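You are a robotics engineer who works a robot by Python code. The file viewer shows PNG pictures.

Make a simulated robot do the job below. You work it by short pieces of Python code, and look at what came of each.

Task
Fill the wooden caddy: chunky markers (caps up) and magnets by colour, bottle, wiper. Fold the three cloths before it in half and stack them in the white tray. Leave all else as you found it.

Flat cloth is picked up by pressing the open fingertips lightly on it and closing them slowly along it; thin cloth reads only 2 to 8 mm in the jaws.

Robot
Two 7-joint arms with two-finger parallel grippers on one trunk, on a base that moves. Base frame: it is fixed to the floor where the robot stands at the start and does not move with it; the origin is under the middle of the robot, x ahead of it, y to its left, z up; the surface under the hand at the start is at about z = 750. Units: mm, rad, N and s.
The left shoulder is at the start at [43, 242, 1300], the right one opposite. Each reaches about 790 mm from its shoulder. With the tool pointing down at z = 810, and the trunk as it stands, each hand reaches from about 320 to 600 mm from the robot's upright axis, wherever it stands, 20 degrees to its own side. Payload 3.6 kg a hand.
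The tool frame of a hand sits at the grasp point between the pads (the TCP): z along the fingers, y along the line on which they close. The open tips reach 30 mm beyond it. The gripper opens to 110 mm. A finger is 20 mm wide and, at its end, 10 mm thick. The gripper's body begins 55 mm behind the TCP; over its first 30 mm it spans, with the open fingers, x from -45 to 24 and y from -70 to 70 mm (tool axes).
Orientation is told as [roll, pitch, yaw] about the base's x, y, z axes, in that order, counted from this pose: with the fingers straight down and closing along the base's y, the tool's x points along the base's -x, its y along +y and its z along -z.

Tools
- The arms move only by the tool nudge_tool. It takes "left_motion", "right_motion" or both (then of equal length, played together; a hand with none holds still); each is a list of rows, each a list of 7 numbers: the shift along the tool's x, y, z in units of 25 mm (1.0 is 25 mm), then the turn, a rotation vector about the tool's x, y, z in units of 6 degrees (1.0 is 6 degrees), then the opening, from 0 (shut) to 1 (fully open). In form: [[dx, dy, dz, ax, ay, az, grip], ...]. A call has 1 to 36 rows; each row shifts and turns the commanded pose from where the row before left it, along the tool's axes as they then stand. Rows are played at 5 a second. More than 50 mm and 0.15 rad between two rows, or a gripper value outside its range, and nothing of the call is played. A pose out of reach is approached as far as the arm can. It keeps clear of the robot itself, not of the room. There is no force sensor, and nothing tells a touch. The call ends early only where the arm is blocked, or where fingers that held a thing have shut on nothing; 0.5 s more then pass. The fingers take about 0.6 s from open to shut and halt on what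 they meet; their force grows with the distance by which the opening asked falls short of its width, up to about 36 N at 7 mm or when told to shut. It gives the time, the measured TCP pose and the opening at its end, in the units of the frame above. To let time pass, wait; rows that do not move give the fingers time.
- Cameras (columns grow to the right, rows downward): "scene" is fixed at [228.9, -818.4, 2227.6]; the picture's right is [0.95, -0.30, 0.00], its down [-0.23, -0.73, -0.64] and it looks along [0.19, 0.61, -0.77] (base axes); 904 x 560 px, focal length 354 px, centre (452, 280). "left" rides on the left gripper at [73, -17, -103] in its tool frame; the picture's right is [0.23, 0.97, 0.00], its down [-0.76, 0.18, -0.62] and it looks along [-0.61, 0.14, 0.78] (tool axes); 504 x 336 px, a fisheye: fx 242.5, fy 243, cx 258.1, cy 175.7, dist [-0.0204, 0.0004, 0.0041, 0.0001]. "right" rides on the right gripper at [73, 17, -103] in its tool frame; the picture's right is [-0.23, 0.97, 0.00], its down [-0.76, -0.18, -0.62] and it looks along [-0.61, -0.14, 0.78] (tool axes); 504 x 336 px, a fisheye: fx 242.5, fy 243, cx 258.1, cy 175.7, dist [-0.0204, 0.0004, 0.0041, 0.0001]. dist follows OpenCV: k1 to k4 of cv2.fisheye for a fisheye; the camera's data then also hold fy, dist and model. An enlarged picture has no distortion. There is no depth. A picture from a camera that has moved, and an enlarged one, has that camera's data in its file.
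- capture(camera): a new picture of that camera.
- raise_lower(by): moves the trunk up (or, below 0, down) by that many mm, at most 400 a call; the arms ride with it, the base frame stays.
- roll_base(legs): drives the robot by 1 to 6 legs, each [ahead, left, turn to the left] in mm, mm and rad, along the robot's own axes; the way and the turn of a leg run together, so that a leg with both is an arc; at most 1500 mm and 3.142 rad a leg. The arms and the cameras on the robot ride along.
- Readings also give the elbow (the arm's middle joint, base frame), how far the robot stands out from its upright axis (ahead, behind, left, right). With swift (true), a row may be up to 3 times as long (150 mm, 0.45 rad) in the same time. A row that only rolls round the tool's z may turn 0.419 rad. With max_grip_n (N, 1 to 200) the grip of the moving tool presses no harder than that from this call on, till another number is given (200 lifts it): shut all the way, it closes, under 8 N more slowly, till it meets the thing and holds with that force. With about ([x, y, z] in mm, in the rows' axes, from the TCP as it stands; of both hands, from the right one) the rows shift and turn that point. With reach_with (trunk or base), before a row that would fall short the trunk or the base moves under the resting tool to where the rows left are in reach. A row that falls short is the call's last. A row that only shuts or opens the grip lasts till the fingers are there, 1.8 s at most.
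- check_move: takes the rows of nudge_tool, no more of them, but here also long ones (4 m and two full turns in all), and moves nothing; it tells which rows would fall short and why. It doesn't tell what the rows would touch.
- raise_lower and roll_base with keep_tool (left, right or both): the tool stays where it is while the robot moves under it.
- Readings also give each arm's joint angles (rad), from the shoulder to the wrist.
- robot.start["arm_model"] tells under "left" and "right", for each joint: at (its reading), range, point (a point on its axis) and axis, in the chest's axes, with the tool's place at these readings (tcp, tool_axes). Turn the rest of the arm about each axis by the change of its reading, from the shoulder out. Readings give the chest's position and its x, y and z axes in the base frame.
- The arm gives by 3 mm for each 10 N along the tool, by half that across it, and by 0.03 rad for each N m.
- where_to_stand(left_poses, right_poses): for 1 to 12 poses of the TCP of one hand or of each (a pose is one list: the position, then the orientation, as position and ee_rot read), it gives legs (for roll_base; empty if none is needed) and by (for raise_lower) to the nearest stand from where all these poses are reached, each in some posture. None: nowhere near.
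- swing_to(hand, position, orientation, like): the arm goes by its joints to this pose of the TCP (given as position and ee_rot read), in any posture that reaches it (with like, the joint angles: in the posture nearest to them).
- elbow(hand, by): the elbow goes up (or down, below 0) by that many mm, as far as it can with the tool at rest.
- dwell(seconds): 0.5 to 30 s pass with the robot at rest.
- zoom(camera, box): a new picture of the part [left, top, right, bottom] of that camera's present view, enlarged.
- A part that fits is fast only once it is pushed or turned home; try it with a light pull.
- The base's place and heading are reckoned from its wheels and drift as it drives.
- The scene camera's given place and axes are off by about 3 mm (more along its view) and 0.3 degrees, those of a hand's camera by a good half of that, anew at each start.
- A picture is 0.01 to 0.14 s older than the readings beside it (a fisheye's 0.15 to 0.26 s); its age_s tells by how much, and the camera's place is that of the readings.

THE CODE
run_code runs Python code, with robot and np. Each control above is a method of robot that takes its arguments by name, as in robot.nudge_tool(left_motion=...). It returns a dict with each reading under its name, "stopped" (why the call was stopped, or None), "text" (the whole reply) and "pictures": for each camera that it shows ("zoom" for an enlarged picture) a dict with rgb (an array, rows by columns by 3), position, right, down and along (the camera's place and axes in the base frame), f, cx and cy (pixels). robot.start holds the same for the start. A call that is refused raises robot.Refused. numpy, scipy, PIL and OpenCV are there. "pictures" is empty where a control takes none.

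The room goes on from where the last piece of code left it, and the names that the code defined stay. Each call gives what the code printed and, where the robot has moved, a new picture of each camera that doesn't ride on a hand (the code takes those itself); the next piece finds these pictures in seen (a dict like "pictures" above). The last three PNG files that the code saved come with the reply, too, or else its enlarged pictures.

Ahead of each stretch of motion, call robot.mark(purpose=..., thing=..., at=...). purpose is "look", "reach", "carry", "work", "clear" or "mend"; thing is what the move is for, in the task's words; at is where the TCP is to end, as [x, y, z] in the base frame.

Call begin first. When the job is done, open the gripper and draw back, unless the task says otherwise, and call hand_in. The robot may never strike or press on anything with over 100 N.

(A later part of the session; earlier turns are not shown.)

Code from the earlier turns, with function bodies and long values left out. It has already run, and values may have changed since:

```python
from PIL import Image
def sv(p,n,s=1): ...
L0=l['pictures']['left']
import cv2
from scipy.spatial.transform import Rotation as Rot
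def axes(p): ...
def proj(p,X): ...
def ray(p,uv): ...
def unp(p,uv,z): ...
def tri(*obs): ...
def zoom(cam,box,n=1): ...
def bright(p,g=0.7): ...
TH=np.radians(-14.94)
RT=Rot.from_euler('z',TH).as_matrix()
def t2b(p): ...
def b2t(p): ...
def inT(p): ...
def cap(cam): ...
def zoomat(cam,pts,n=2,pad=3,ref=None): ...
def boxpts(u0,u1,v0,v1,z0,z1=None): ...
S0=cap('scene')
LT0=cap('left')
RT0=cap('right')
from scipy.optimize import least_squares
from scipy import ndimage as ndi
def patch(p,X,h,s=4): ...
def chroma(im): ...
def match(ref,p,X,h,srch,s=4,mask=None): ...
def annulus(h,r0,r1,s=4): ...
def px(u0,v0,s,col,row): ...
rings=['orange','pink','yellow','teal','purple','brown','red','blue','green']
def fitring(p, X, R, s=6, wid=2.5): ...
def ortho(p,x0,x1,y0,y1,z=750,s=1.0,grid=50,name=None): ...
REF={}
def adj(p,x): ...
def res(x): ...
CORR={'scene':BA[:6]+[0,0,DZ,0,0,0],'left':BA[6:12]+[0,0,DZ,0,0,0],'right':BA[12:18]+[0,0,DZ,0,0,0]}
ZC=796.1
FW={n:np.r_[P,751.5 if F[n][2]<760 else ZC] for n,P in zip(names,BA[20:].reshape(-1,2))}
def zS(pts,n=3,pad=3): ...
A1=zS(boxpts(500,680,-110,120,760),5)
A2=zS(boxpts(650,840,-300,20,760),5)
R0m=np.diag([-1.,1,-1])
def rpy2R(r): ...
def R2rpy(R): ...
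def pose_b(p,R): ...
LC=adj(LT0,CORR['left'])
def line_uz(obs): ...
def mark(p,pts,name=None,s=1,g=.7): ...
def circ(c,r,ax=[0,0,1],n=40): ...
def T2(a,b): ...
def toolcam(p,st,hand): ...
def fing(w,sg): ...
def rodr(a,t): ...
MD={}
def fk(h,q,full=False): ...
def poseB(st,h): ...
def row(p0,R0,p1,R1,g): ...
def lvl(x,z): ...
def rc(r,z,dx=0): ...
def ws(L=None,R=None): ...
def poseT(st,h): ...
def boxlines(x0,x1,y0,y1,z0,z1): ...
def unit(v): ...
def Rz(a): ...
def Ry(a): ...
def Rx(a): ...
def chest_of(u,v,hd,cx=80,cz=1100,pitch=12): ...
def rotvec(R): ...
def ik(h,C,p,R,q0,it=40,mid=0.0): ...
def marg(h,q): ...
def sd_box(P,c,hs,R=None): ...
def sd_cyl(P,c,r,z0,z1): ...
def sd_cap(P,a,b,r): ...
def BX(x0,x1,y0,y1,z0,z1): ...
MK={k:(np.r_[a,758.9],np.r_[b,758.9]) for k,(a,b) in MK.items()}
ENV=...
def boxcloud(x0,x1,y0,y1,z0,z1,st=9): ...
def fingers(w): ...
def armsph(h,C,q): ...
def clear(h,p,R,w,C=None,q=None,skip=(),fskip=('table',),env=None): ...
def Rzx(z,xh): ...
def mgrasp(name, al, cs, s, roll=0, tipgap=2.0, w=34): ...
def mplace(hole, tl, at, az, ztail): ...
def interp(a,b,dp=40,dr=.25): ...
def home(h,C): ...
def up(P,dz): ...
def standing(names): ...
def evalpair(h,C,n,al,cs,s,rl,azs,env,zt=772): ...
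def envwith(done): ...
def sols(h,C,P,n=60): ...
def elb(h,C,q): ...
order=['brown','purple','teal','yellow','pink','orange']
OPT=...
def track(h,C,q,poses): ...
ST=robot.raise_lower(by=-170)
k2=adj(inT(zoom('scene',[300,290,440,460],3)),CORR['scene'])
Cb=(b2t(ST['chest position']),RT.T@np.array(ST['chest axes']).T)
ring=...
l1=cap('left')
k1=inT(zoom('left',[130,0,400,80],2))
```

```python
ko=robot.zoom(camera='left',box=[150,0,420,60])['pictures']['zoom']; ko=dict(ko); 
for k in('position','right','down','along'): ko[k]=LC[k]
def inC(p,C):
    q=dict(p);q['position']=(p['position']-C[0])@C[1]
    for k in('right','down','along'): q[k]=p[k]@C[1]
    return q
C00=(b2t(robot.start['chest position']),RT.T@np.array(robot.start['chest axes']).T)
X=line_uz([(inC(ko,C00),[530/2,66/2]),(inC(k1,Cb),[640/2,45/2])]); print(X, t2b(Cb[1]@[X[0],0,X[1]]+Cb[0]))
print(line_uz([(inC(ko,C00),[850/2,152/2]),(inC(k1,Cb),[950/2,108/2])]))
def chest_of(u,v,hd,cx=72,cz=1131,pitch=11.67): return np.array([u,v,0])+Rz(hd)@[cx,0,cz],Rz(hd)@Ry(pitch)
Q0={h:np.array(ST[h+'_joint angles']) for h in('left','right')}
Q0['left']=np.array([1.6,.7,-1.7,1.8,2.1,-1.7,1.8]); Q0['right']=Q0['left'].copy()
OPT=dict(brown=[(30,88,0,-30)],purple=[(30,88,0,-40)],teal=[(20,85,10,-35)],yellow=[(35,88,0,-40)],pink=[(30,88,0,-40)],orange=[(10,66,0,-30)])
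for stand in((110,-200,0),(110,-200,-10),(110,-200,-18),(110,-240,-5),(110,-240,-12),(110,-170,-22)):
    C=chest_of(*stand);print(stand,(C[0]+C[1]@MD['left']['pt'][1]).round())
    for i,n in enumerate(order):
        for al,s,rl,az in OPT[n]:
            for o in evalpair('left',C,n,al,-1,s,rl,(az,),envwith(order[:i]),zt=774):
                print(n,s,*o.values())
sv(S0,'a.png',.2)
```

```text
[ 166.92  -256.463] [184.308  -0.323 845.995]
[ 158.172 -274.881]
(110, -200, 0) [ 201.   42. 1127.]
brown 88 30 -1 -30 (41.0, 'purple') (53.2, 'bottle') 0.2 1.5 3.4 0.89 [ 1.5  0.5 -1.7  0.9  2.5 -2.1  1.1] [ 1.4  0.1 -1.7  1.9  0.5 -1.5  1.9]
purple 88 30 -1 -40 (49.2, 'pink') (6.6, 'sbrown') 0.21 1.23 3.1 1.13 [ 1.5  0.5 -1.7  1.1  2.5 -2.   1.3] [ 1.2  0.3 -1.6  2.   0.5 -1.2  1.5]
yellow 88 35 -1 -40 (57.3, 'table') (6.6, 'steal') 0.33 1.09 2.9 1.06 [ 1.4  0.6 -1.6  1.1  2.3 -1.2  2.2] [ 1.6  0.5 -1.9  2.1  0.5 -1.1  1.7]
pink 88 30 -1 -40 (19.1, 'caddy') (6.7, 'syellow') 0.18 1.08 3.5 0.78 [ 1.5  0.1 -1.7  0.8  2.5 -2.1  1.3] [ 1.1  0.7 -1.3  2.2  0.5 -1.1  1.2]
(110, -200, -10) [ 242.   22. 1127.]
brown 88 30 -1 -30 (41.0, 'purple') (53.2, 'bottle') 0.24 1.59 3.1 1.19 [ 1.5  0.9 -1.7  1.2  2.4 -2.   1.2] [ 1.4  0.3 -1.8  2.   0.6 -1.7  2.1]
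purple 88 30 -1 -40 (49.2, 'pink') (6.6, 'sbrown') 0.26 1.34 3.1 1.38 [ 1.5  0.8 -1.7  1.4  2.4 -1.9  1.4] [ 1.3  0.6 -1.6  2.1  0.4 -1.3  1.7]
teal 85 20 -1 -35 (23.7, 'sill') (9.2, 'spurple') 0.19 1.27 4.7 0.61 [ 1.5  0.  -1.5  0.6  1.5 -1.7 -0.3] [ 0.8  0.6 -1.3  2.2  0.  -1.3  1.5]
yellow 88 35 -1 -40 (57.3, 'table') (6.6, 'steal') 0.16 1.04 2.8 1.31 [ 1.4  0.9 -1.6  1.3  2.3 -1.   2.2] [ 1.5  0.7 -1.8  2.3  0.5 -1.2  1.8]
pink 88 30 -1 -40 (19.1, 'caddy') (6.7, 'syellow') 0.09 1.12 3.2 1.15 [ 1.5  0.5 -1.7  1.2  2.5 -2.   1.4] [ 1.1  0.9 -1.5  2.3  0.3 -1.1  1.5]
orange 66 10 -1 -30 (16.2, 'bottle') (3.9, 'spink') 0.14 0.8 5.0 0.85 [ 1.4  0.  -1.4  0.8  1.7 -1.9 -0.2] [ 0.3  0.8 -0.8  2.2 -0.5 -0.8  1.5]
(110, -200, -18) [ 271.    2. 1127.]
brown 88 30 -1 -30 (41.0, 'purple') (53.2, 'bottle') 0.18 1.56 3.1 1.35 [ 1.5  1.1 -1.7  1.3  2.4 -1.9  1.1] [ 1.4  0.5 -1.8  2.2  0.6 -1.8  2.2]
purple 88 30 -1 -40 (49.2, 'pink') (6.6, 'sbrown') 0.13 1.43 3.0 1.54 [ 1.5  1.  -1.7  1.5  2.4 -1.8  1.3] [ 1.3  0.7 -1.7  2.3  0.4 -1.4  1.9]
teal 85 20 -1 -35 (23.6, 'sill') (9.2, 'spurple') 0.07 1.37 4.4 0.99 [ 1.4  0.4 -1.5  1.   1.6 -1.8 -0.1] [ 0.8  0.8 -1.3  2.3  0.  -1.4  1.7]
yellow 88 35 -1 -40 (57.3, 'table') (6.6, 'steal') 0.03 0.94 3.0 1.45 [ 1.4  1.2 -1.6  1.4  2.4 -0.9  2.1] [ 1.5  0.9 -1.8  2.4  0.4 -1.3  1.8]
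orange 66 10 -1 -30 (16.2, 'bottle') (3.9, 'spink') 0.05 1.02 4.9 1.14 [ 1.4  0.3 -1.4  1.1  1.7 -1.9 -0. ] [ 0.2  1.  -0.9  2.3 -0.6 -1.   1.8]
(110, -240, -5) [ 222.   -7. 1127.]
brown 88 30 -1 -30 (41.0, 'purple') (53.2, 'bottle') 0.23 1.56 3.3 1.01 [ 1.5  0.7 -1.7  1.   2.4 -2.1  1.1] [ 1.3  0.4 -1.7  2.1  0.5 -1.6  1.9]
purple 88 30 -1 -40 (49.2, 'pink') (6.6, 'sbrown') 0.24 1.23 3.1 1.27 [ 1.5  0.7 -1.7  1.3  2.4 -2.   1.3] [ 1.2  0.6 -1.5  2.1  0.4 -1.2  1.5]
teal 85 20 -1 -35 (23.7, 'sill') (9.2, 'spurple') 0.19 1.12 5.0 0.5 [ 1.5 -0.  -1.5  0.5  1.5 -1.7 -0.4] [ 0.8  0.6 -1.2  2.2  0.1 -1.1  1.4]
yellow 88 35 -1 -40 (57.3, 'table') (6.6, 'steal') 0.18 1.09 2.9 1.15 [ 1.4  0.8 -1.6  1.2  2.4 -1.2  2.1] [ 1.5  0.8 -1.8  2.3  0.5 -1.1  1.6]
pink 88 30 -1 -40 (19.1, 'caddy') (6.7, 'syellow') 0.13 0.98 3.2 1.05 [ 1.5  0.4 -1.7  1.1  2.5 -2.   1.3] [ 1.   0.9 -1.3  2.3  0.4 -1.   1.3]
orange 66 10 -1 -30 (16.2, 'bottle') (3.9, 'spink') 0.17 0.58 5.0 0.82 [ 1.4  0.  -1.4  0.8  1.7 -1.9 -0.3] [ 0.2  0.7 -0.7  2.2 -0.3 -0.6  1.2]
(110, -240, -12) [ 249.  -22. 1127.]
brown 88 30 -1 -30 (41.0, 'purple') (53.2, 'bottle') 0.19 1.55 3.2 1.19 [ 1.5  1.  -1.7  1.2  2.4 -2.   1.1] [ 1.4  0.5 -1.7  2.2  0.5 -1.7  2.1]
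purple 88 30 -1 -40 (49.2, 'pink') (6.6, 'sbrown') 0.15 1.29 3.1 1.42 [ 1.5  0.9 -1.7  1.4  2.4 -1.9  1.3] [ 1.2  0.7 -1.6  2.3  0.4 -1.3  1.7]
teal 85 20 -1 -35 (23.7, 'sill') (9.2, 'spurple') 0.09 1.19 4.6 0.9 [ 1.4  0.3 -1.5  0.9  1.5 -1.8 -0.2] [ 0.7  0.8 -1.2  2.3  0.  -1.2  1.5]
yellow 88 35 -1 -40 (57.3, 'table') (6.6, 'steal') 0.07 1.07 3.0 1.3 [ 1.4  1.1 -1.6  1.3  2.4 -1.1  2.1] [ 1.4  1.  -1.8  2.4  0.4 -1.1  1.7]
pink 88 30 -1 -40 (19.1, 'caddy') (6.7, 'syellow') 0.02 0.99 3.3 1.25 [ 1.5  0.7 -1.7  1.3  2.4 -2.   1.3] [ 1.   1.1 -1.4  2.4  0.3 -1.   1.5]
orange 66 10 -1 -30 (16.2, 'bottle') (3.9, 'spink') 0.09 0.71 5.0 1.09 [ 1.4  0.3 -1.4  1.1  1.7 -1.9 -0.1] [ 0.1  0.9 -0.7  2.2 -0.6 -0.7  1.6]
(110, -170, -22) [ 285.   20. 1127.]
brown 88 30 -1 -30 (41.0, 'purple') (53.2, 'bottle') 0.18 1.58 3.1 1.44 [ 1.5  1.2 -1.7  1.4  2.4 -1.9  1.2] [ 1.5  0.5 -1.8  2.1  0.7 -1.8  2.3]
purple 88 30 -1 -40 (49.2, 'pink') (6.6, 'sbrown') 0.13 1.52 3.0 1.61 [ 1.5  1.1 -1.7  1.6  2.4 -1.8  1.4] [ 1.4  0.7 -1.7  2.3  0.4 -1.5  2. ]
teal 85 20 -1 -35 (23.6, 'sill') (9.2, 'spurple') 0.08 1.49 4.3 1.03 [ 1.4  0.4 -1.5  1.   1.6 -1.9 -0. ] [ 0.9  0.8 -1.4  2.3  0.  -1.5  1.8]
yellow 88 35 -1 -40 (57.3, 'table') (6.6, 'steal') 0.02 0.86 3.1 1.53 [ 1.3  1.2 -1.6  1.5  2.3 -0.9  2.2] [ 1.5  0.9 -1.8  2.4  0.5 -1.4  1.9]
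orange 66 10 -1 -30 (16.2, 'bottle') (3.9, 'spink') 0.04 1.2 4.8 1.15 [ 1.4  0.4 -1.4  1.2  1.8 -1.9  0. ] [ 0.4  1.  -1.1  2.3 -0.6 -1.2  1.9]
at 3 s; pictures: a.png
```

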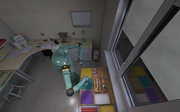

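```python
WO=np.zeros(3)   # world = Rz(WO[2]) * reckoned + WO[:2]  (table frame)
def basepose(st):
    x,y,hd=st['robot x, y, heading']; p=Rz(WO[2])@b2t([x,y,0])
    return np.array([p[0]+WO[0],p[1]+WO[1],np.degrees(hd-TH)+WO[2]])
def leg(a,b):
    th=np.radians(b[2]-a[2]); d=(Rz(a[2]).T@[b[0]-a[0],b[1]-a[1],0])[:2]
    V=np.eye(2) if abs(th)<1e-6 else np.array([[np.sin(th),-(1-np.cos(th))],[1-np.cos(th),np.sin(th)]])/th
    return [*map(float,np.linalg.solve(V,d)),float(th)]
OUT=np.array([[184,163],[168,215],[133,261],[-11,294],[195,0],[184,-163],[168,-215],[133,-261],[-11,-294]],float)
def legclear(a,l):
    m=1e9;p=np.array(a,float)
    for k in range(50):
        p[:2]+=(Rz(p[2]+np.degrees(l[2])/100)@[l[0]/50,l[1]/50,0])[:2];p[2]+=np.degrees(l[2])/50
        P=np.c_[OUT,0*OUT[:,0]]@Rz(p[2]).T+[p[0],p[1],0]
        m=min(m,BX(262,302,93,133,-10,10)(P).min(),BX(262,302,-603,-563,-10,10)(P).min())
    return m,p
a=basepose(ST); l=leg(a,[110,-210,-10]); print(a,l,legclear(a,l))
if legclear(a,l)[0]>25:
    robot.mark(purpose='reach',thing='brown marker',at=list(map(float,t2b([399,-265,836]))))
    ST=robot.roll_base(legs=[l]); print(ST['text'],basepose(ST))
```

```text
[ 1.701 -3.272 14.711] [100.48832485730674, -212.64841217223992, -0.4312851154473858] (np.float64(13.58724194443358), array([ 110.   , -210.001,  -10.   ]))
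at 3 s; pictures: none, as the robot has not moved
```

```python
m=[55,-195,-10]; l1=leg(a,m); l2=leg(m,[110,-208,-10]); print(l1,l2,legclear(a,l1),legclear(m,l2))
if min(legclear(a,l1)[0],legclear(m,l2)[0])>35:
    robot.mark(purpose='reach',thing='brown marker',at=list(map(float,t2b([399,-265,836]))))
    ST=robot.roll_base(legs=[l1,l2]); print(ST['text'],basepose(ST))
```

```text
[45.72784048952238, -195.26628887958972, -0.4312851154473858] [56.42185272534154, -3.2518510174775357, 0.0] (np.float64(42.23164086225947), array([  55.   , -195.001,  -10.   ])) (np.float64(59.67411943237584), array([ 110., -208.,  -10.]))
time_s: 6.0
left_position: [315.6, -355.0, 835.5]
left_ee_rot: [0.004, 0.124, -0.443]
left_gripper_width: 110.1
left_joint angles: [1.714, 0.15, -1.88, 2.105, 1.918, -1.531, 2.4]
left_elbow: [528.0, -162.1, 1099.2]
right_position: [137.2, -708.3, 845.4]
right_ee_rot: [0.004, 0.005, -0.433]
right_gripper_width: 110.1
right_joint angles: [0.063, 2.044, -0.569, 2.433, 1.58, -0.88, 1.072]
right_elbow: [-50.0, -760.9, 1249.9]
trunk travel left (down, up): [-244.0, 519.0]
robot x, y, heading: [53.3, -221.4, -0.436]
stands out: [470.0, 330.0, 330.0, 600.0]
chest position: [117.6, -258.1, 1131.0]
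chest axes: [[0.8869, -0.415, -0.2028], [0.4239, 0.9057, 0.0002], [0.1836, -0.0861, 0.9792]] [ 108.577 -200.175  -10.041]
at 6 s; pictures: scene
```

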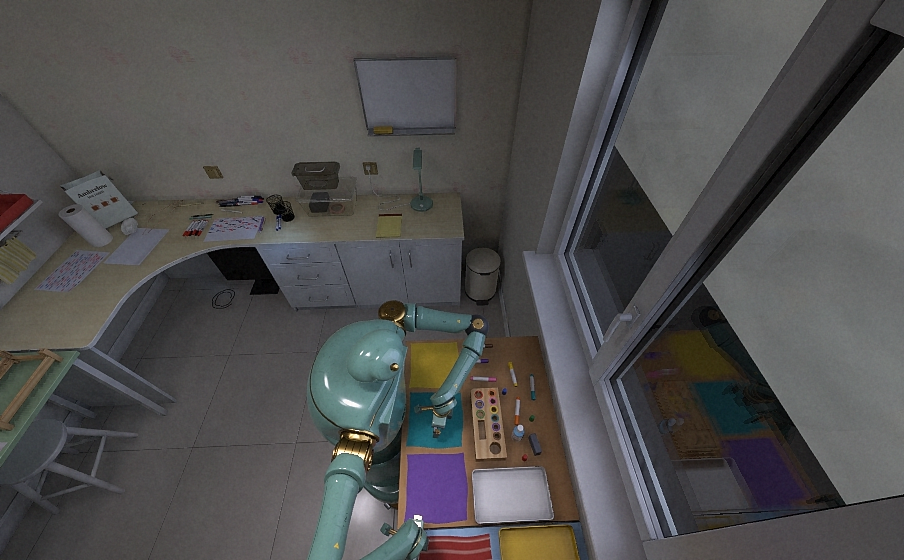

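```python
MOUNT={'left':toolcam(LT0,robot.start,'left'),'right':toolcam(RT0,robot.start,'right')}
TIPZ={}
out=[]
for h in('left','right'):
    rowi=[]
    for sg in(-1,1):
        pts=np.array(boxpts(-12,12,sg*52,sg*68,15,33),float)
        uv=proj(MOUNT[h],pts)
        z=zoom(h,[uv[:,0].min(),uv[:,1].min(),uv[:,0].max(),uv[:,1].max()],4)
        for k in('position','right','down','along'): z[k]=MOUNT[h][k]
        TIPZ[h,sg]=z; rowi.append(mark(z,fing(110,sg),None,1.2,.45))
    out.append(np.hstack(rowi))
Image.fromarray(np.vstack(out)).save('a.png')
print(out[0].shape,[z['f'] for z in TIPZ.values()])
```

```text
(604, 1208, 3) [1880.2, 1880.2, 1880.2, 1880.2]
at 6 s; pictures: a.png
```

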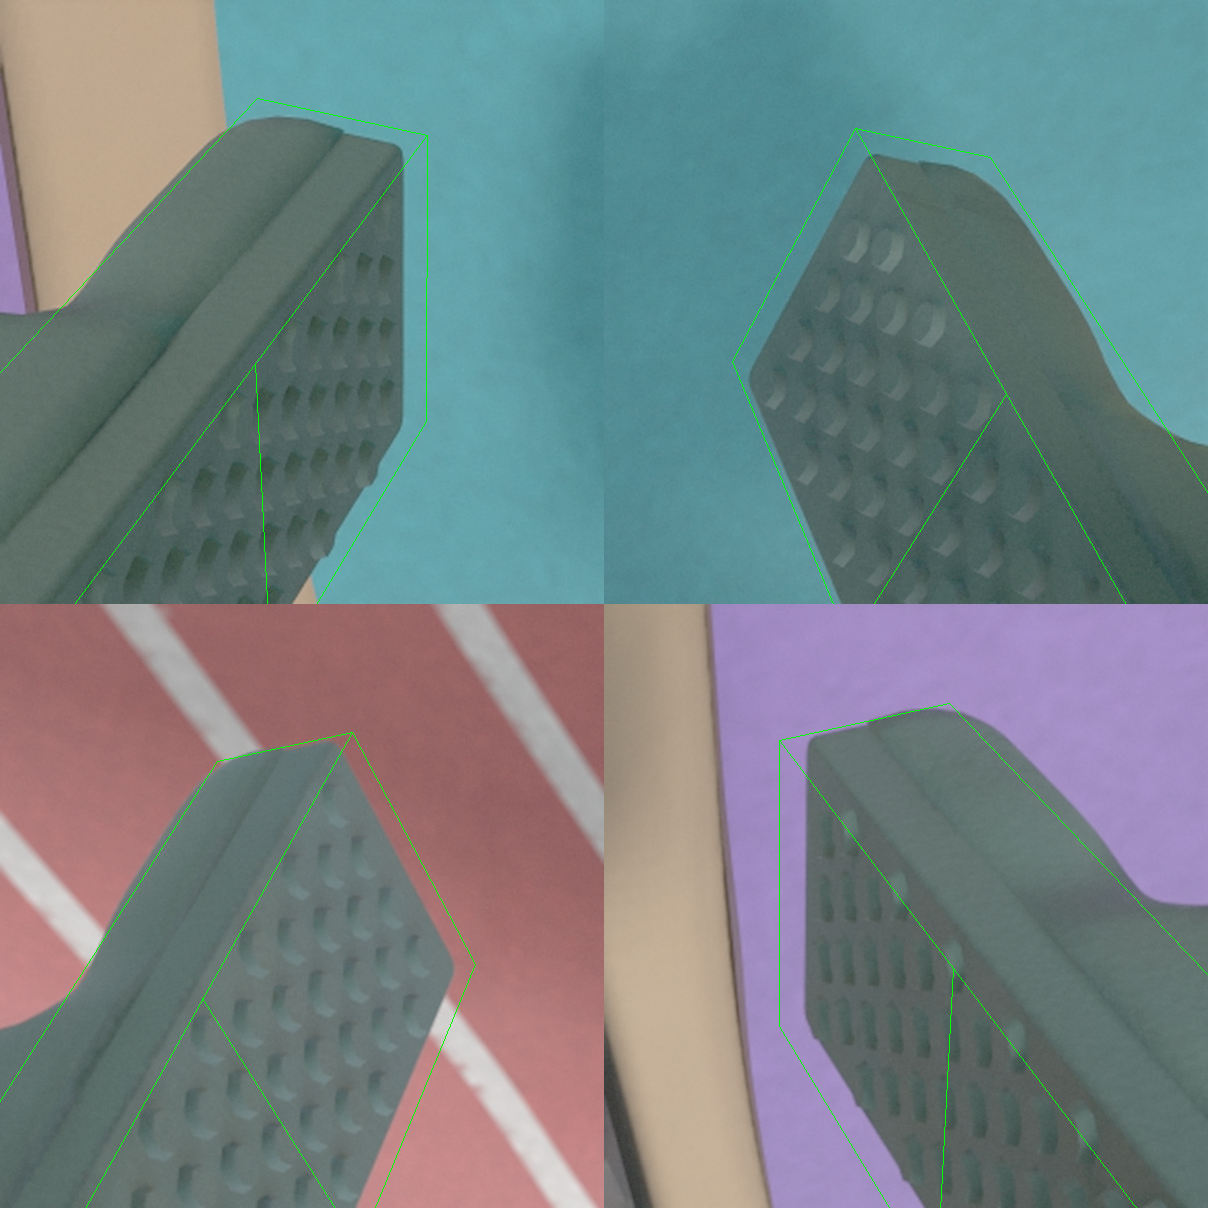

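```python
OB={('left',-1):[(404,144),(404,428)],('left',1):[(268,154),(144,378)],('right',-1):[(335,137),(456,364)],('right',1):[(204,134),(201,412)]}
MT={}
for h in('left','right'):
    def rs(x):
        r=list(x[:3]/1.7)+list(x[3:6]/.003)+[(x[6]-56)/.4]
        for sg in(-1,1):
            z=adj(TIPZ[h,sg],x[:6])
            for xx,uv in zip((10,-10),OB[h,sg]): r+=list((proj(z,[xx,sg*x[6],30])-np.array(uv)/1.2)/2.5)
        return np.array(r)
    f=least_squares(rs,np.r_[np.zeros(6),56],x_scale=[1,1,1,.003,.003,.003,1]); print(h,f.x,f.fun[7:]*2.5)
    m=adj(MOUNT[h],f.x[:6]); MT[h]=(m['position'],axes(m))
HC={'left':(np.zeros(3),np.eye(3)),'right':(np.zeros(3),np.eye(3))}  # told->true extra correction at the tool (shift, rotation)
def toldW(st,h):
    p,R=poseT(st,h); return Rz(WO[2])@p+[WO[0],WO[1],0],Rz(WO[2])@R
def trueW(st,h):
    p,R=toldW(st,h); return p+HC[h][0],HC[h][1]@R
def setcam(p,h,P):
    q=dict(p); q['position']=P[1]@MT[h][0]+P[0]; q['right'],q['down'],q['along']=MT[h][1]@P[1].T; return q
def hcap(h,P=None): return setcam(robot.capture(camera=h)['pictures'][h],h,P or trueW(ST,h))
def hz(h,pts,n=2,pad=3,P=None):
    P=P or trueW(ST,h); ref=setcam(dict(L0),h,P); uv=proj(ref,np.array(pts,float))
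    b=[max(0,uv[:,0].min()-pad),max(0,uv[:,1].min()-pad),min(504,uv[:,0].max()+pad),min(336,uv[:,1].max()+pad)]
    return setcam(zoom(h,b,n),h,P)
def visible(h,P,X,w):
    ref=setcam(dict(L0),h,P); uv=proj(ref,X)
    if not(4<uv[0]<500 and 2<uv[1]<332) or np.hypot(uv[0]-258,uv[1]-176)>262: return False
    o=MT[h][0]; x=P[1].T@(X-P[0]); S=o+np.linspace(0,1,400)[:,None]*(x-o)
    if BX(-45,24,-55,55,-140,-55)(S).min()<1.5: return False
    if min(BX(-10,10,w/2,w/2+14,-55,30)(S).min(),BX(-10,10,-w/2-14,-w/2,-55,30)(S).min())<3: return False
    return True
FH={n:(19 if n in rings else 10) for n in FW}
def addfeat(n,X,h):
    X=np.array(X,float);FW[n]=X;FH[n]=h;REF[n]=patch(zS(boxpts(X[0]-h,X[0]+h,X[1]-h,X[1]+h,X[2]),4,pad=30),X,h)
def register(h,srch=8,feats=None,sp=5,sr=.008,verbose=True,minsc=.8,maxd=480):
    P=trueW(ST,h); w=ST[h+'_gripper_width']; ob=[]; pics={}
    for n in(feats or FW):
        X=FW[n]
        if not visible(h,P,X,w) or np.linalg.norm(X-P[0])>maxd: continue
        r=FH[n]+srch
        try: pics[n]=hz(h,boxpts(X[0]-r,X[0]+r,X[1]-r,X[1]+r,X[2]),1,pad=2,P=P)
        except robot.Refused: continue
    Pc=P
    for it in range(2):
        ob=[]
        for n,q in pics.items():
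            q=setcam(q,h,Pc);X=FW[n]
            Y,sc=match(REF[n],q,X,FH[n],srch if it==0 else 3,mask=annulus(19,12.5,18.5) if n in rings else None)
            if sc>minsc: ob.append((n,Pc[1].T@unit(Y-q['position']),sc))
        if len(ob)<1: print('no features',list(pics)); return None
        def rs(x):
            R=Rot.from_rotvec(x[3:]).as_matrix()@P[1]; o=P[0]+x[:3]+R@MT[h][0]; r=list(x[:3]/sp)+list(x[3:]/sr)
            for n,d,sc in ob:
                v=FW[n]-o; D=np.linalg.norm(v); r+=list((v-D*(R@d))/(.25+D*.0005))
            return np.array(r)
        f=least_squares(rs,np.zeros(6),loss='soft_l1',x_scale=[1,1,1,.003,.003,.003])
        Pc=(P[0]+f.x[:3],Rot.from_rotvec(f.x[3:]).as_matrix()@P[1])
    sd=np.sqrt(np.diag(np.linalg.inv(f.jac.T@f.jac)))
    T=toldW(ST,h)
    if verbose: print(h,'reg',[(n,round(float(sc),2),round(float(np.linalg.norm(e)),1)) for (n,d,sc),e in zip(ob,f.fun[6:].reshape(-1,3))],'\n  true-told',(Pc[0]-T[0]).round(1),np.degrees(rotvec(Pc[1]@T[1].T)).round(2),'sd',sd[:3].round(1),np.degrees(sd[3:]).round(2),'true',Pc[0].round(1))
    return Pc
def accept(h,Pc):
    T=toldW(ST,h); HC[h]=(Pc[0]-T[0],Pc[1]@T[1].T)
for h in('left','right'): register(h,srch=18,sp=12,sr=.015)
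sv(bright(hcap('left')),'a.png',2);sv(bright(hcap('right')),'b.png',2)
```

```text
left [ 0.775 -0.104  0.565  0.001 -0.    -0.003 56.375] [ 0.079 -0.046  0.19   1.456  0.43  -3.593 -0.755  2.139]
right [ 0.262 -0.179 -0.141 -0.001 -0.001  0.001 56.607] [-0.957 -2.293  1.905  1.55  -0.815 -3.223  0.061  4.33 ]
left reg [('y1', 0.9, 0.2), ('y4', 0.97, 1.3), ('t3', 0.99, 1.3), ('p2', 0.94, 0.1)] 
  true-told [-1.1 -0.3  0.1] [-0.29  0.09  0.26] sd [0.8 1.  0.4] [0.1  0.31 0.06] true [ 395.4 -261.9  835.6]
right reg [('t2', 0.94, 1.7), ('p1', 0.98, 1.5), ('p4', 1.0, 0.2), ('brown', 0.96, 0.5), ('c4', 0.91, 0.4)] 
  true-told [ 1.4 -2.3 -2.2] [0.13 0.42 0.44] sd [0.7 0.6 2.4] [0.42 0.35 0.09] true [ 316.5 -651.3  843.2]
at 6 s; pictures: a.png, b.png
```

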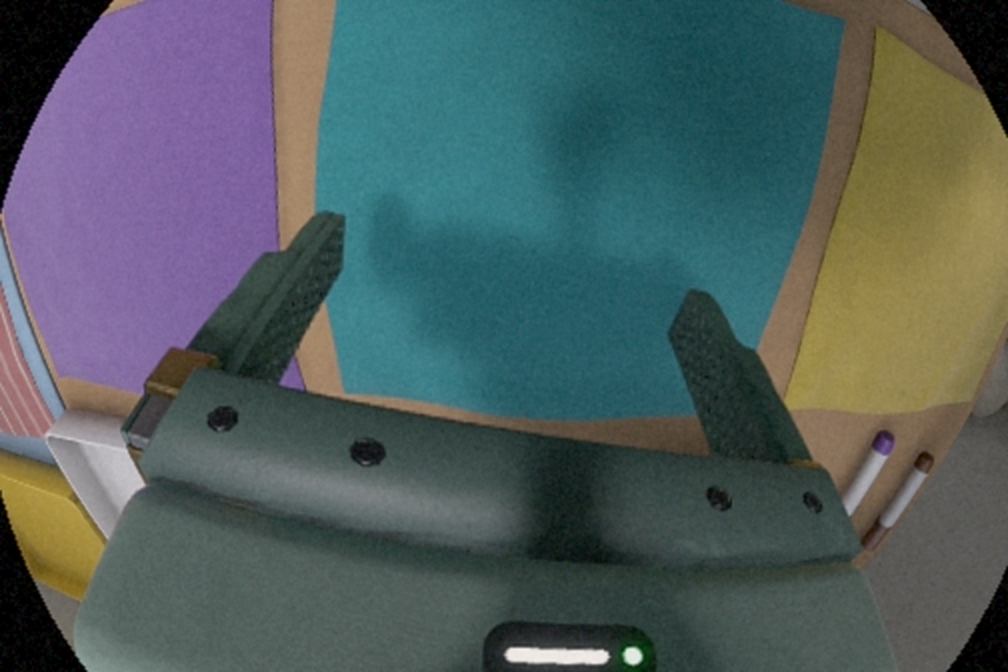

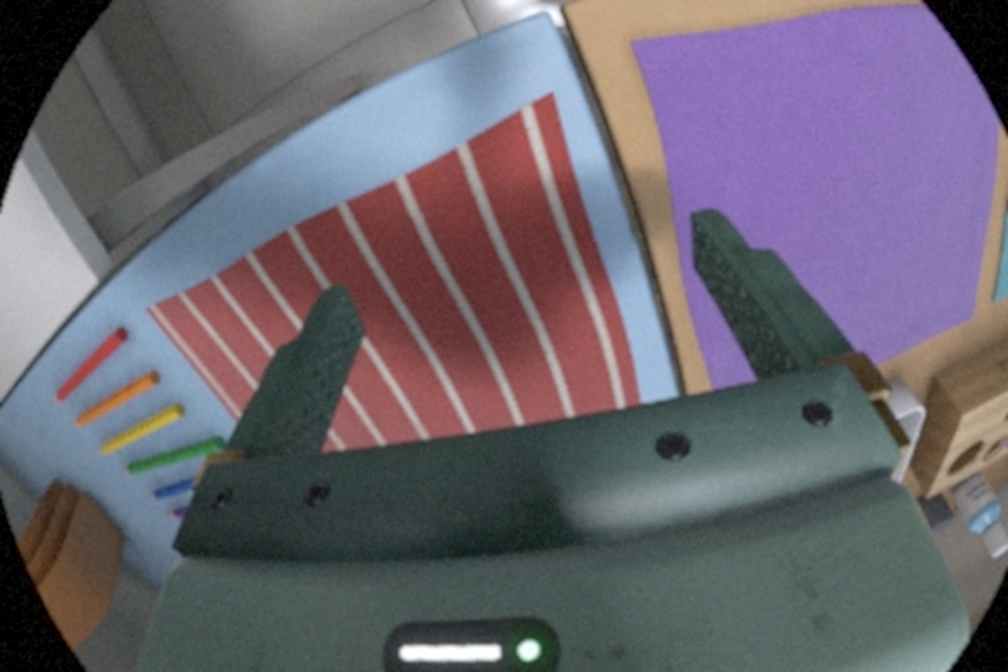

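```python
def chestW(st):
    return Rz(WO[2])@b2t(st['chest position'])+[WO[0],WO[1],0],Rz(WO[2])@RT.T@np.array(st['chest axes']).T
def W(P,w=None,sp=1.): return dict(p=np.array(P[0],float),R=P[1],w=w,sp=sp)
def seglen(a,b): return max(np.linalg.norm(b['p']-a['p'])/45,np.linalg.norm(rotvec(b['R']@a['R'].T))/.135,abs(b['w']-a['w'])/40*0)/b['sp']
def mkpaths(WP,smooth=1.6):
    # WP: hand -> waypoints (first is the present pose); equal count for both hands
    hs=list(WP);n=len(WP[hs[0]])
    for h in hs:
        for i in range(1,n):
            if WP[h][i]['w'] is None: WP[h][i]['w']=WP[h][i-1]['w']
    L=np.array([max(max(seglen(WP[h][i],WP[h][i+1]) for h in hs),.3) for i in range(n-1)])
    N=int(np.ceil(L.sum()+smooth)); T=np.r_[0,np.cumsum(L)]*(N-smooth)/L.sum()+smooth/2
    out={}
    for h in hs:
        w=WP[h];path=[]
        for k in range(1,N+1):
            ts=k+np.linspace(-smooth/2,smooth/2,17);ps=[];qs=[];ws=[]
            for t in np.clip(ts,T[0],T[-1]):
                i=min(np.searchsorted(T,t,side='right')-1,n-2);f=(t-T[i])/(T[i+1]-T[i]);a,b=w[i],w[i+1]
                ps.append(a['p']+f*(b['p']-a['p']));ws.append(a['w']+f*(b['w']-a['w']))
                qs.append(Rot.from_rotvec(f*rotvec(b['R']@a['R'].T)).as_matrix()@a['R'])
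            path.append((np.mean(ps,0),Rot.from_matrix(np.array(qs)).mean().as_matrix(),float(np.mean(ws))))
        out[h]=path
    return out
GRIP={'left':110.,'right':110.};CMD={};HELD={'left':None,'right':None}
def cur(h):
    P=CMD.get(h) or toldW(ST,h); return (P[0]+HC[h][0],HC[h][1]@P[1])
def plan(smooth=1.6,**kw):
    return mkpaths({h:[W(cur(h),GRIP[h])]+[dict(x) for x in v] for h,v in kw.items()},smooth)
def torows(h,path):
    a=cur(h);rows=[]
    for p,R,w in path:
        # steps in the told tool frame
        Ra=HC[h][1].T@a[1];Rb=HC[h][1].T@R
        rows.append(row(a[0],Ra,p,Rb,np.clip(w/110,0,1)));a=(p,R)
    return rows
def verify(paths,skip=(),fskip=('table',),heldskip=('table',),env=None,show=True):
    C=chestW(ST);env=env or ENV;ok=True
    for h,path in paths.items():
        q=np.array(ST[h+'_joint angles']);o=[];mm=9
        for k,(p,R,w) in enumerate(path):
            q,e=ik(h,C,p,R,q,mid=1);mm=min(mm,marg(h,q))
            wv=max(w,HELD[h]['w']) if HELD[h] else w
            c=clear(h,p,R,wv,C,q,skip=skip,fskip=fskip,env=env)
            if HELD[h] and HELD[h].get('pts') is not None:
                Pp=HELD[h]['pts']@R.T+p
                c=min([c]+[(round(float(f(Pp).min()-HELD[h]['r']),1),'held:'+n) for n,f in env.items() if n not in heldskip])
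            o.append((c[0],c[1],k))
            if e>5e-3: print(' ik miss',k,round(e,3))
        tips=min((fingers(w)@R.T+p)[:,2].min() for p,R,w in path)
        print(h,len(path),'rows; clear',sorted(o)[:3],'tips z',round(tips,1),'marg',round(mm,2),'q',q.round(2),'elbow',elb(h,C,q).round())
    r=robot.check_move(**{h+'_motion':torows(h,p)[:36] for h,p in paths.items()}); print(r['text'])
    return 'every row' in r['text']
def play(paths,purpose,thing,extra=None,**kw):
    global ST
    hs=list(paths);p=paths[hs[0]][-1][0]
    robot.mark(purpose=purpose,thing=thing,at=list(map(float,t2b(Rz(WO[2]).T@(p-[WO[0],WO[1],0])))))
    rows={h:torows(h,paths[h]) for h in hs};N=len(rows[hs[0]])
    for i in range(0,N,36):
        ST=robot.nudge_tool(**{h+'_motion':rows[h][i:i+36] for h in hs},**kw)
        if ST['stopped']: break
    for h in hs:
        p,R,w=paths[h][-1];GRIP[h]=w;tg=(p-HC[h][0],HC[h][1].T@R);T=toldW(ST,h)
        print(h,'t',ST['time_s'],'stopped',ST['stopped'],'err',(T[0]-tg[0]).round(1),np.degrees(rotvec(T[1]@tg[1].T)).round(2),'w',ST[h+'_gripper_width'],'q',np.round(ST[h+'_joint angles'],2),'elb',b2t(ST[h+'_elbow']).round(),'chest z',ST['chest position'][2])
        LAST[h]=tg
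    return ST['stopped'] is None
LAST={}
G=mgrasp('brown',30,-1,88);PK=(G[0],G[1])
paths=plan(left=[W(([500,-70,865],Ry(18)@Rz(-4)@R0m),70),W(up(PK,60),34),W(up(PK,30),34,.6)])
verify(paths)
```

```text
left 13 rows; clear [(19.7, 'brown', 12), (26.6, 'brown', 11), (41.0, 'brown', 10)] tips z 782.0 marg 0.29 q [ 1.65  0.88 -1.89  1.24  2.54 -1.97  1.14] elbow [ 494.  198. 1092.]
every row is in reach
at 6 s; pictures: scene
```

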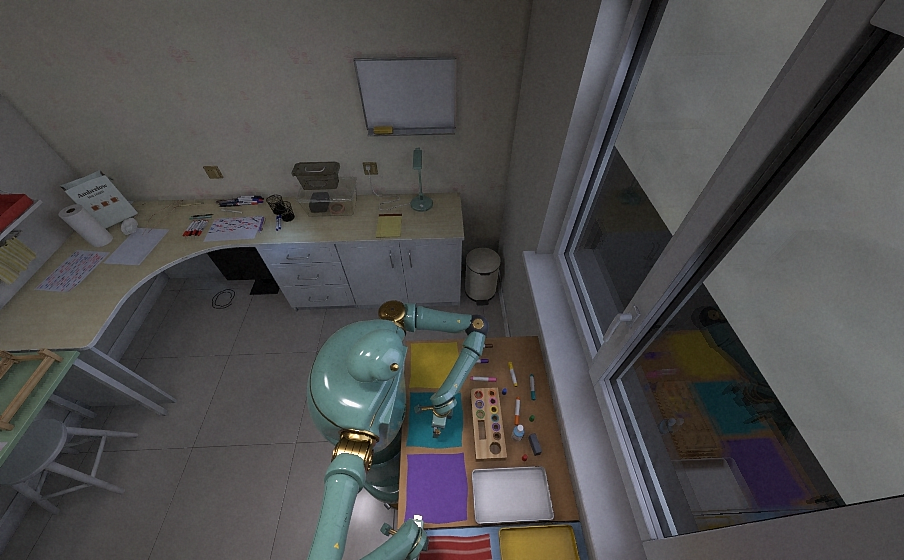

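```python
addfeat('s1',[549.4,-263,ZC],7);addfeat('s2',[549.3,-335.7,ZC],7);addfeat('s3',[575.8,-335.6,ZC],7);addfeat('c1',[645.9,-132.9,ZC],7)
play(paths,'reach','brown marker')
def mlines(t,a,cam=None):
    L=[circ(t+a*s,r,a) for s,r in((0,6.5),(12,8.75),(78,9),(114,6.5))]
    if cam is not None:
        n=unit(np.cross(a,t+a*50-cam['position'])); L+=[t+a*np.linspace(3,111,12)[:,None]+sg*n*8.75 for sg in(1,-1)]
    return L
Pc=register('left');accept('left',Pc)
def showpick(h,n,name='a.png'):
    t,c=MK[n];a=unit(c-t);P=trueW(ST,h);w=ST[h+'_gripper_width']
    p=hz(h,np.vstack([t-a*10,c+a*10,fingers(w)[fingers(w)[:,2]>20]@P[1].T+P[0]]),2,pad=10)
    mark(p,mlines(t,a,p)+[g@P[1].T+P[0] for g in fing(w+2,1)+fing(w+2,-1)],name,1.8)
showpick('left','brown')
```

```text
left t 9.4 stopped None err [ 0.7  0.4 -0.3] [-0.    0.08 -0.11] w 33.0 q [ 1.65  0.88 -1.88  1.24  2.54 -1.98  1.14] elb [ 494.  198. 1090.] chest z 1130.0
no features []
Traceback (most recent call last):
  File "code35", line 9, in <module>
    Pc=register('left');accept('left',Pc)
                        ~~~~~~^^^^^^^^^^^
  File "code33", line 63, in accept
    T=toldW(ST,h); HC[h]=(Pc[0]-T[0],Pc[1]@T[1].T)
                          ~~^^^
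TypeError: 'NoneType' object is not subscriptable
at 9 s; pictures: scene, 679_zoom.png, 680_zoom.png, 681_zoom.png
```

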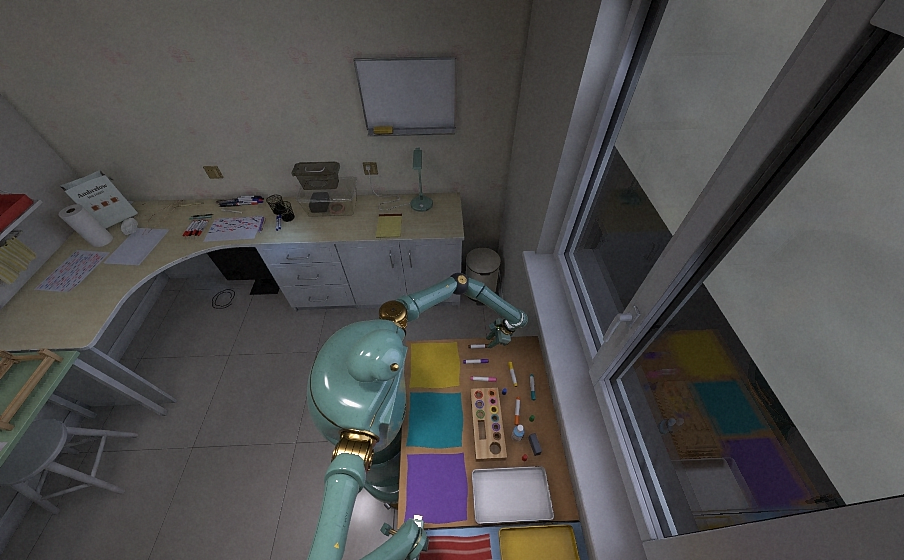

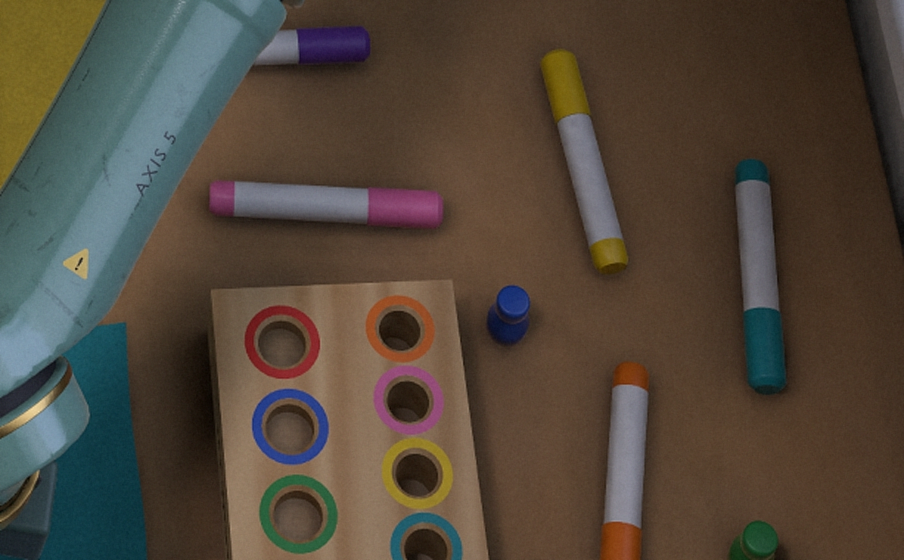

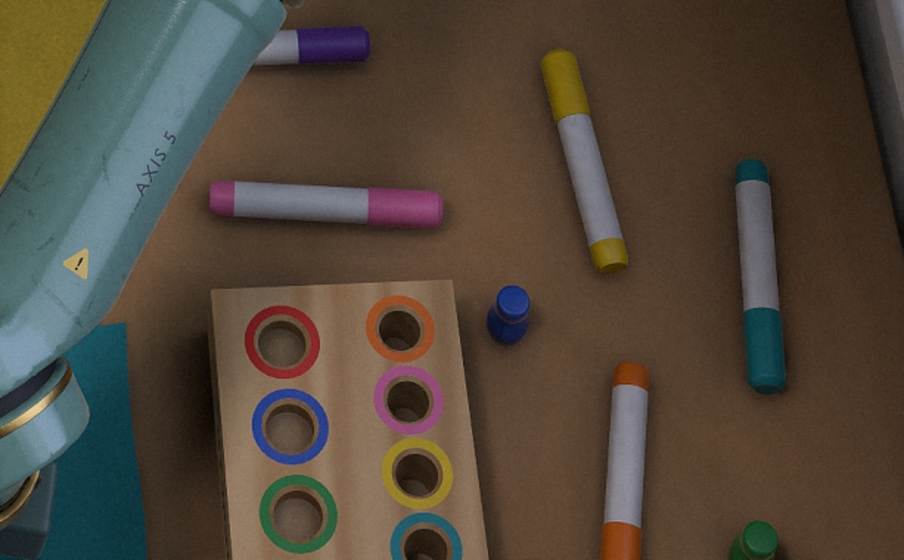

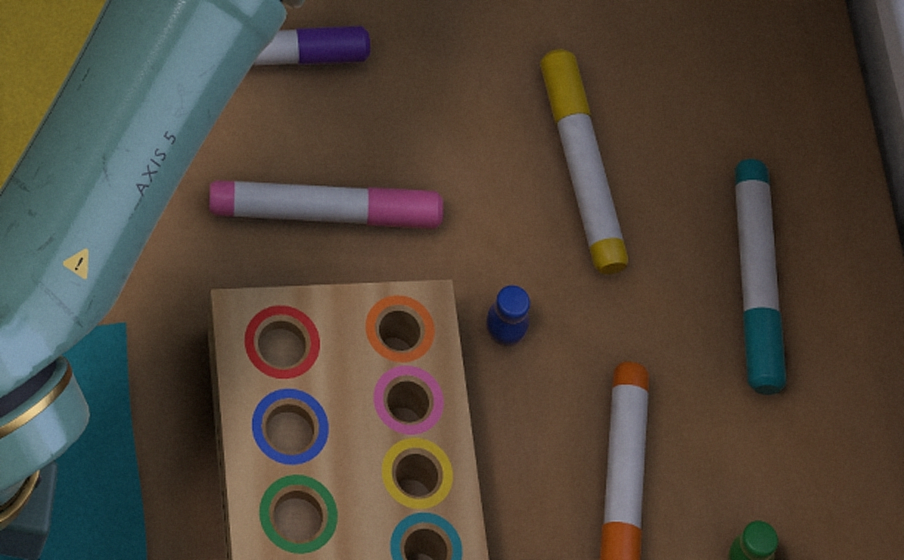

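```python
def cyl_edges(t,a,o,sides,bands):
    E=[]
    for s0,s1,r in sides:
        for s in np.arange(s0,s1+.1,3):
            c=t+a*s;v=o-c;v-=a*(v@a);D=np.linalg.norm(v);v/=D;n=np.cross(a,v);k=r/D
            for sg in(1,-1): E.append((c+r*(k*v+sg*np.sqrt(1-k*k)*n),a))
    for s,r in bands:
        c=t+a*s;v=o-c;v=unit(v-a*(v@a));n=np.cross(a,v)
        for an in np.radians(np.linspace(-55,55,12)): E.append((c+r*(np.cos(an)*v+np.sin(an)*n),-np.sin(an)*v+np.cos(an)*n))
    return E
RB=8.75;S1=12.;S2=78.
def mk_edges(t,a,o,smax=108,smin=4):
    return cyl_edges(t,a,o,[(s0,min(s1,smax),r) for s0,s1,r in((smin,74,RB),(81,108,RB+.25)) if s0<smax],[(S1,RB)]+([(S2,RB)] if smax>80 else []))
def prep(p):
    if 'g' not in p:
        l=np.log(p['rgb'].astype(np.float32)+10); p['g']=cv2.GaussianBlur(np.stack([l[...,0]-l[...,1],l[...,2]-l[...,1],.7*l.mean(-1)],-1),(0,0),1.2)
    return p['g']
def edgefit(pics,model,x0,prior,srch=(5,2.5,1.2),occl=None,thr=.05):
    # model(x,i)->(camera,edges); returns x
    x=np.array(x0,float);x0=x.copy()
    for sr in srch:
        M=[]
        for i,p in enumerate(pics):
            cam,E=model(x,i);g=prep(p);H,Wd=g.shape[:2]
            X=np.array([e[0] for e in E]);T=np.array([e[1] for e in E]);uv=proj(cam,X);d=proj(cam,X+T*.1)-uv
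            nr=np.stack([-d[:,1],d[:,0]],1);nr/=np.linalg.norm(nr,axis=1,keepdims=True)
            sc=cam['f']/((X-cam['position'])@cam['along']); m=[]
            for j in range(len(E)):
                if occl and occl(i,X[j],cam): continue
                r=np.linspace(-1,1,81)*max(sr*sc[j],3);pts=uv[j]+r[:,None]*nr[j]
                if pts.min()<1 or pts[:,0].max()>Wd-1 or pts[:,1].max()>H-1: continue
                pr=np.stack([ndi.map_coordinates(g[...,c],[pts[:,1]-.5,pts[:,0]-.5],order=1) for c in range(3)],-1)
                gr=np.linalg.norm(np.gradient(ndi.gaussian_filter1d(pr,1.5,axis=0,mode='nearest'),axis=0),axis=1)/(r[1]-r[0]);k=gr.argmax()
                if 1<k<79 and gr[k]>thr/5: m.append((j,pts[k],nr[j],sc[j]))
            M.append(m)
        def rs(x):
            r=[(x-x0)/prior]
            for i,m in enumerate(M):
                if not m: continue
                cam,E=model(x,i);uv=proj(cam,np.array([E[j][0] for j,*_ in m]))
                r.append(((uv-np.array([a[1] for a in m]))*np.array([a[2] for a in m])).sum(1)/np.array([a[3] for a in m])/max(.3,sr/5))
            return np.concatenate(r)
        f=least_squares(rs,x,loss='cauchy',x_scale=prior,max_nfev=30);x=f.x
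    n=len(x0);return x,dict(n=[len(m) for m in M],med=round(float(np.median(np.abs(f.fun[n:]))*.3),2),sd=np.sqrt(np.diag(np.linalg.inv(f.jac.T@f.jac))))
def fitlying(n,p):
    t,c=MK[n];a=unit(c-t)
    def model(x,i):
        b=Rz(x[2])@a;return p,mk_edges(t+a*57+[x[0],x[1],0]-b*57,b,p['position'])
    x,inf=edgefit([p],model,[0,0,0],np.array([5,5,5.]),srch=(3,1.5,1.2));b=Rz(x[2])@a;t=t+a*57+[x[0],x[1],0]-b*57
    MK[n]=(t,t+b*114);print(n,x.round(2),inf)
for n in MK: fitlying(n,A1 if n in('brown','purple','pink') else A2)
def occl_tool(h,P,w):
    o=MT[h][0];f1=BX(-45,24,-55,55,-140,-55);f2=BX(-10,10,w/2,w/2+14,-55,30);f3=BX(-10,10,-w/2-14,-w/2,-55,30)
    def oc(i,X,cam):
        x=P[1].T@(X-P[0]);oo=P[1].T@(cam['position']-P[0]);d=unit(oo-x);S=x+np.arange(1.5,min(np.linalg.norm(oo-x),300),2.)[:,None]*d
        return min(f1(S).min(),f2(S).min(),f3(S).min())<1.5
    return oc
def regmk(h,ns,sp=4,sr=.004):
    P=trueW(ST,h);w=ST[h+'_gripper_width'];pics=[];use=[]
    for n in ns:
        t,c=MK[n]
        if not any(visible(h,P,t+(c-t)*f,w) for f in(.1,.4,.7)): continue
        pics.append(hz(h,[t,c],2,pad=18));use.append(n)
    def PP(x): return (P[0]+x[:3],Rot.from_rotvec(x[3:]).as_matrix()@P[1])
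    def model(x,i):
        cam=setcam(pics[i],h,PP(x));t,c=MK[use[i]];return cam,mk_edges(t,unit(c-t),cam['position'])
    x,inf=edgefit(pics,model,np.zeros(6),np.array([sp]*3+[sr]*3),srch=(6,4,2,1.2),occl=occl_tool(h,P,w))
    Pc=PP(x);T=toldW(ST,h);print(h,'regmk',use,inf['n'],inf['med'],'true-told',(Pc[0]-T[0]).round(1),np.degrees(rotvec(Pc[1]@T[1].T)).round(2),'sd',inf['sd'][:3].round(1))
    return Pc
def mlines(t,a,cam=None):
    L=[circ(t+a*s,r,a) for s,r in((0,6.5),(12,8.75),(78,9),(114,6.5))]
    if cam is not None:
        n=unit(np.cross(a,t+a*50-cam['position'])); L+=[t+a*np.linspace(3,111,12)[:,None]+sg*n*8.75 for sg in(1,-1)]
    return L
def showpick(h,n,name='a.png'):
    t,c=MK[n];a=unit(c-t);P=trueW(ST,h);w=ST[h+'_gripper_width']
    p=hz(h,np.vstack([t-a*10,c+a*10,fingers(w)[fingers(w)[:,2]>20]@P[1].T+P[0]]),2,pad=10)
    mark(p,mlines(t,a,p)+[g@P[1].T+P[0] for g in fing(w+2,1)+fing(w+2,-1)],name,1.6)
accept('left',regmk('left',['brown','purple','pink']))
showpick('left','brown'); sv(bright(hcap('left')),'b.png',1.5)
```

```text
brown [-1.08 -0.06 -0.1 ] {'n': [92], 'med': 0.2, 'sd': array([0.086, 0.083, 0.141])}
purple [-0.87 -0.09 -0.03] {'n': [92], 'med': 0.24, 'sd': array([0.091, 0.089, 0.162])}
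pink [-0.65  0.11 -0.08] {'n': [92], 'med': 0.18, 'sd': array([0.073, 0.082, 0.133])}
yellow [-0.08 -1.31  0.43] {'n': [92], 'med': 0.34, 'sd': array([0.092, 0.155, 0.169])}
teal [-0.76 -1.39 -0.44] {'n': [92], 'med': 0.28, 'sd': array([0.092, 0.094, 0.174])}
orange [-0.45 -1.12 -0.6 ] {'n': [92], 'med': 0.31, 'sd': array([0.112, 0.09 , 0.219])}
left regmk ['brown', 'purple', 'pink'] [92, 90, 92] 0.2 true-told [ 3.1 -2.6  1.6] [-0.77  0.08  0.61] sd [0.1 0.1 0.3]
at 9 s; pictures: a.png, b.png
```

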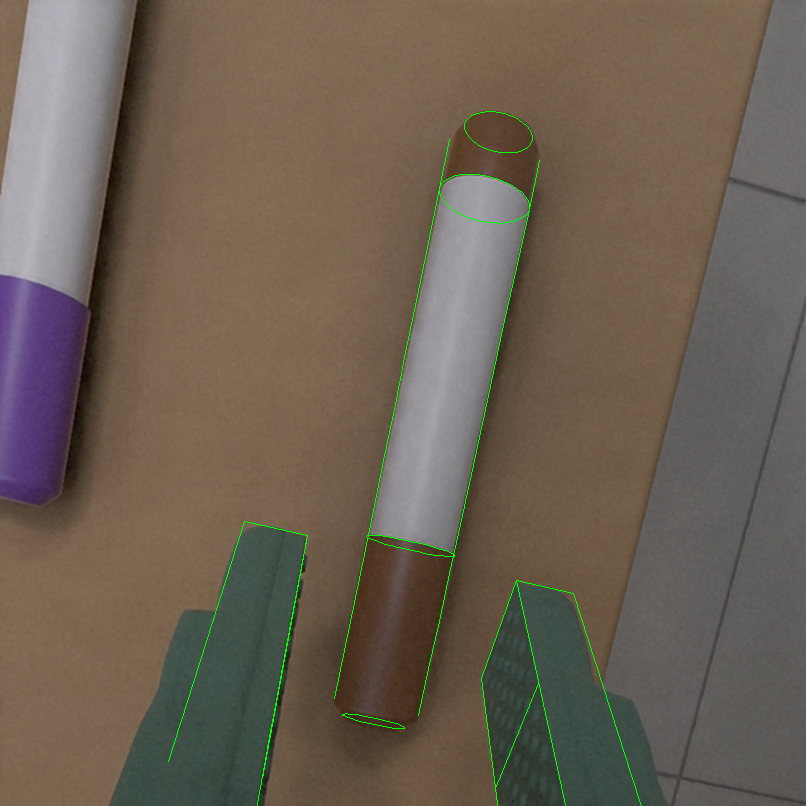

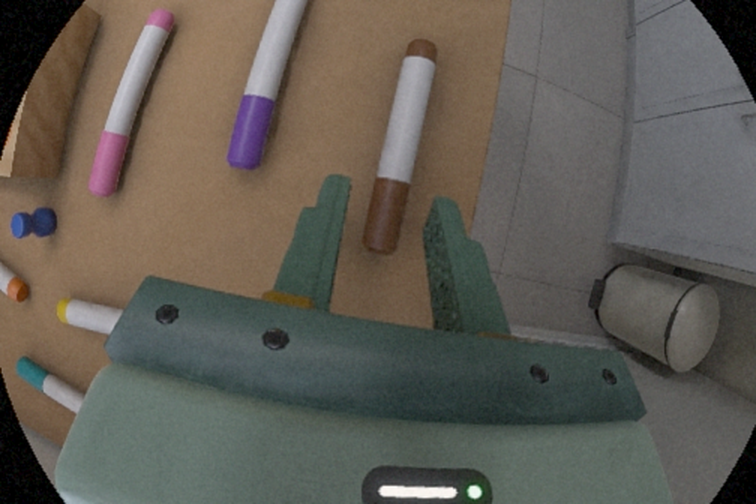

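```python
def close(h,thing,n=20,purpose='reach'):
    global ST
    ST=robot.nudge_tool(**{h+'_motion':[[0,0,0,0,0,0,0]]},max_grip_n=n);GRIP[h]=0.
    print('closed',ST[h+'_gripper_width'],ST['stopped'],(toldW(ST,h)[0]-LAST[h][0]).round(1))
def withclose(paths,n=1):
    for h in paths: p,R,w=paths[h][-1]; paths[h]=paths[h]+[(p,R,0.)]*n
    return paths
G=mgrasp('brown',30,-1,88);PK=(G[0],G[1])
paths=withclose(plan(left=[W(PK,34,.4)]))
if verify(paths,skip=['brown']): play(paths,'reach','brown marker',max_grip_n=20)
def inhand(h,tl,at,scene=True,smax=70):
    P=trueW(ST,h);w=ST[h+'_gripper_width'];t=P[1]@tl+P[0];a=P[1]@at
    pics=[hz(h,[t,t+a*90],2,pad=14)]
    ex=unit(np.cross([0,1,0],at))
    def M(x):
        g=tl+at*88+at*x[0]+ex*x[1]+np.array([0,x[2],0]);b=unit(at+ex*x[3]+np.array([0,x[4],0]));return g-b*88,b
    def model(x,i):
        t,b=M(x);return pics[i],mk_edges(P[1]@t+P[0],P[1]@b,pics[i]['position'])
    x,inf=edgefit(pics,model,np.zeros(5),np.array([3,2,1,.03,.01]),srch=(4,2,1.2),occl=occl_tool(h,P,w))
    print('inhand',x.round(3),inf['n'],inf['med'],inf['sd'].round(3))
    t,b=M(x);mark(pics[0],mlines(P[1]@t+P[0],P[1]@b,pics[0]),'b.png',1.2)
    return t,b
P=trueW(ST,'left');t,c=MK['brown']
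TL,AT=inhand('left',P[1].T@(t-P[0]),P[1].T@unit(c-t));print(TL,AT,G[2],G[3])
```

```text
left 5 rows; clear [(38.2, 'sill', 0), (40.1, 'sill', 1), (40.9, 'purple', 2)] tips z 752.0 marg 0.31 q [ 1.58  0.85 -1.87  1.19  2.49 -1.92  1.08] elbow [ 497.  191. 1074.]
every row is in reach
left t 11.7 stopped None err [-0.2 -0.7  0.7] [ 0.07 -0.12  0.11] w 16.8 q [ 1.58  0.87 -1.87  1.22  2.46 -1.92  1.1 ] elb [ 495.  194. 1075.] chest z 1130.0
inhand [-1.016  5.4   -0.222  0.066  0.007] [71] 0.12 [0.31  1.701 0.238 0.023 0.004]
[76.687  0.006 72.259] [-0.898  0.005 -0.44 ] [76.21  -0.    71.806] [-0.866 -0.    -0.5  ]
at 12 s; pictures: scene, b.png
```

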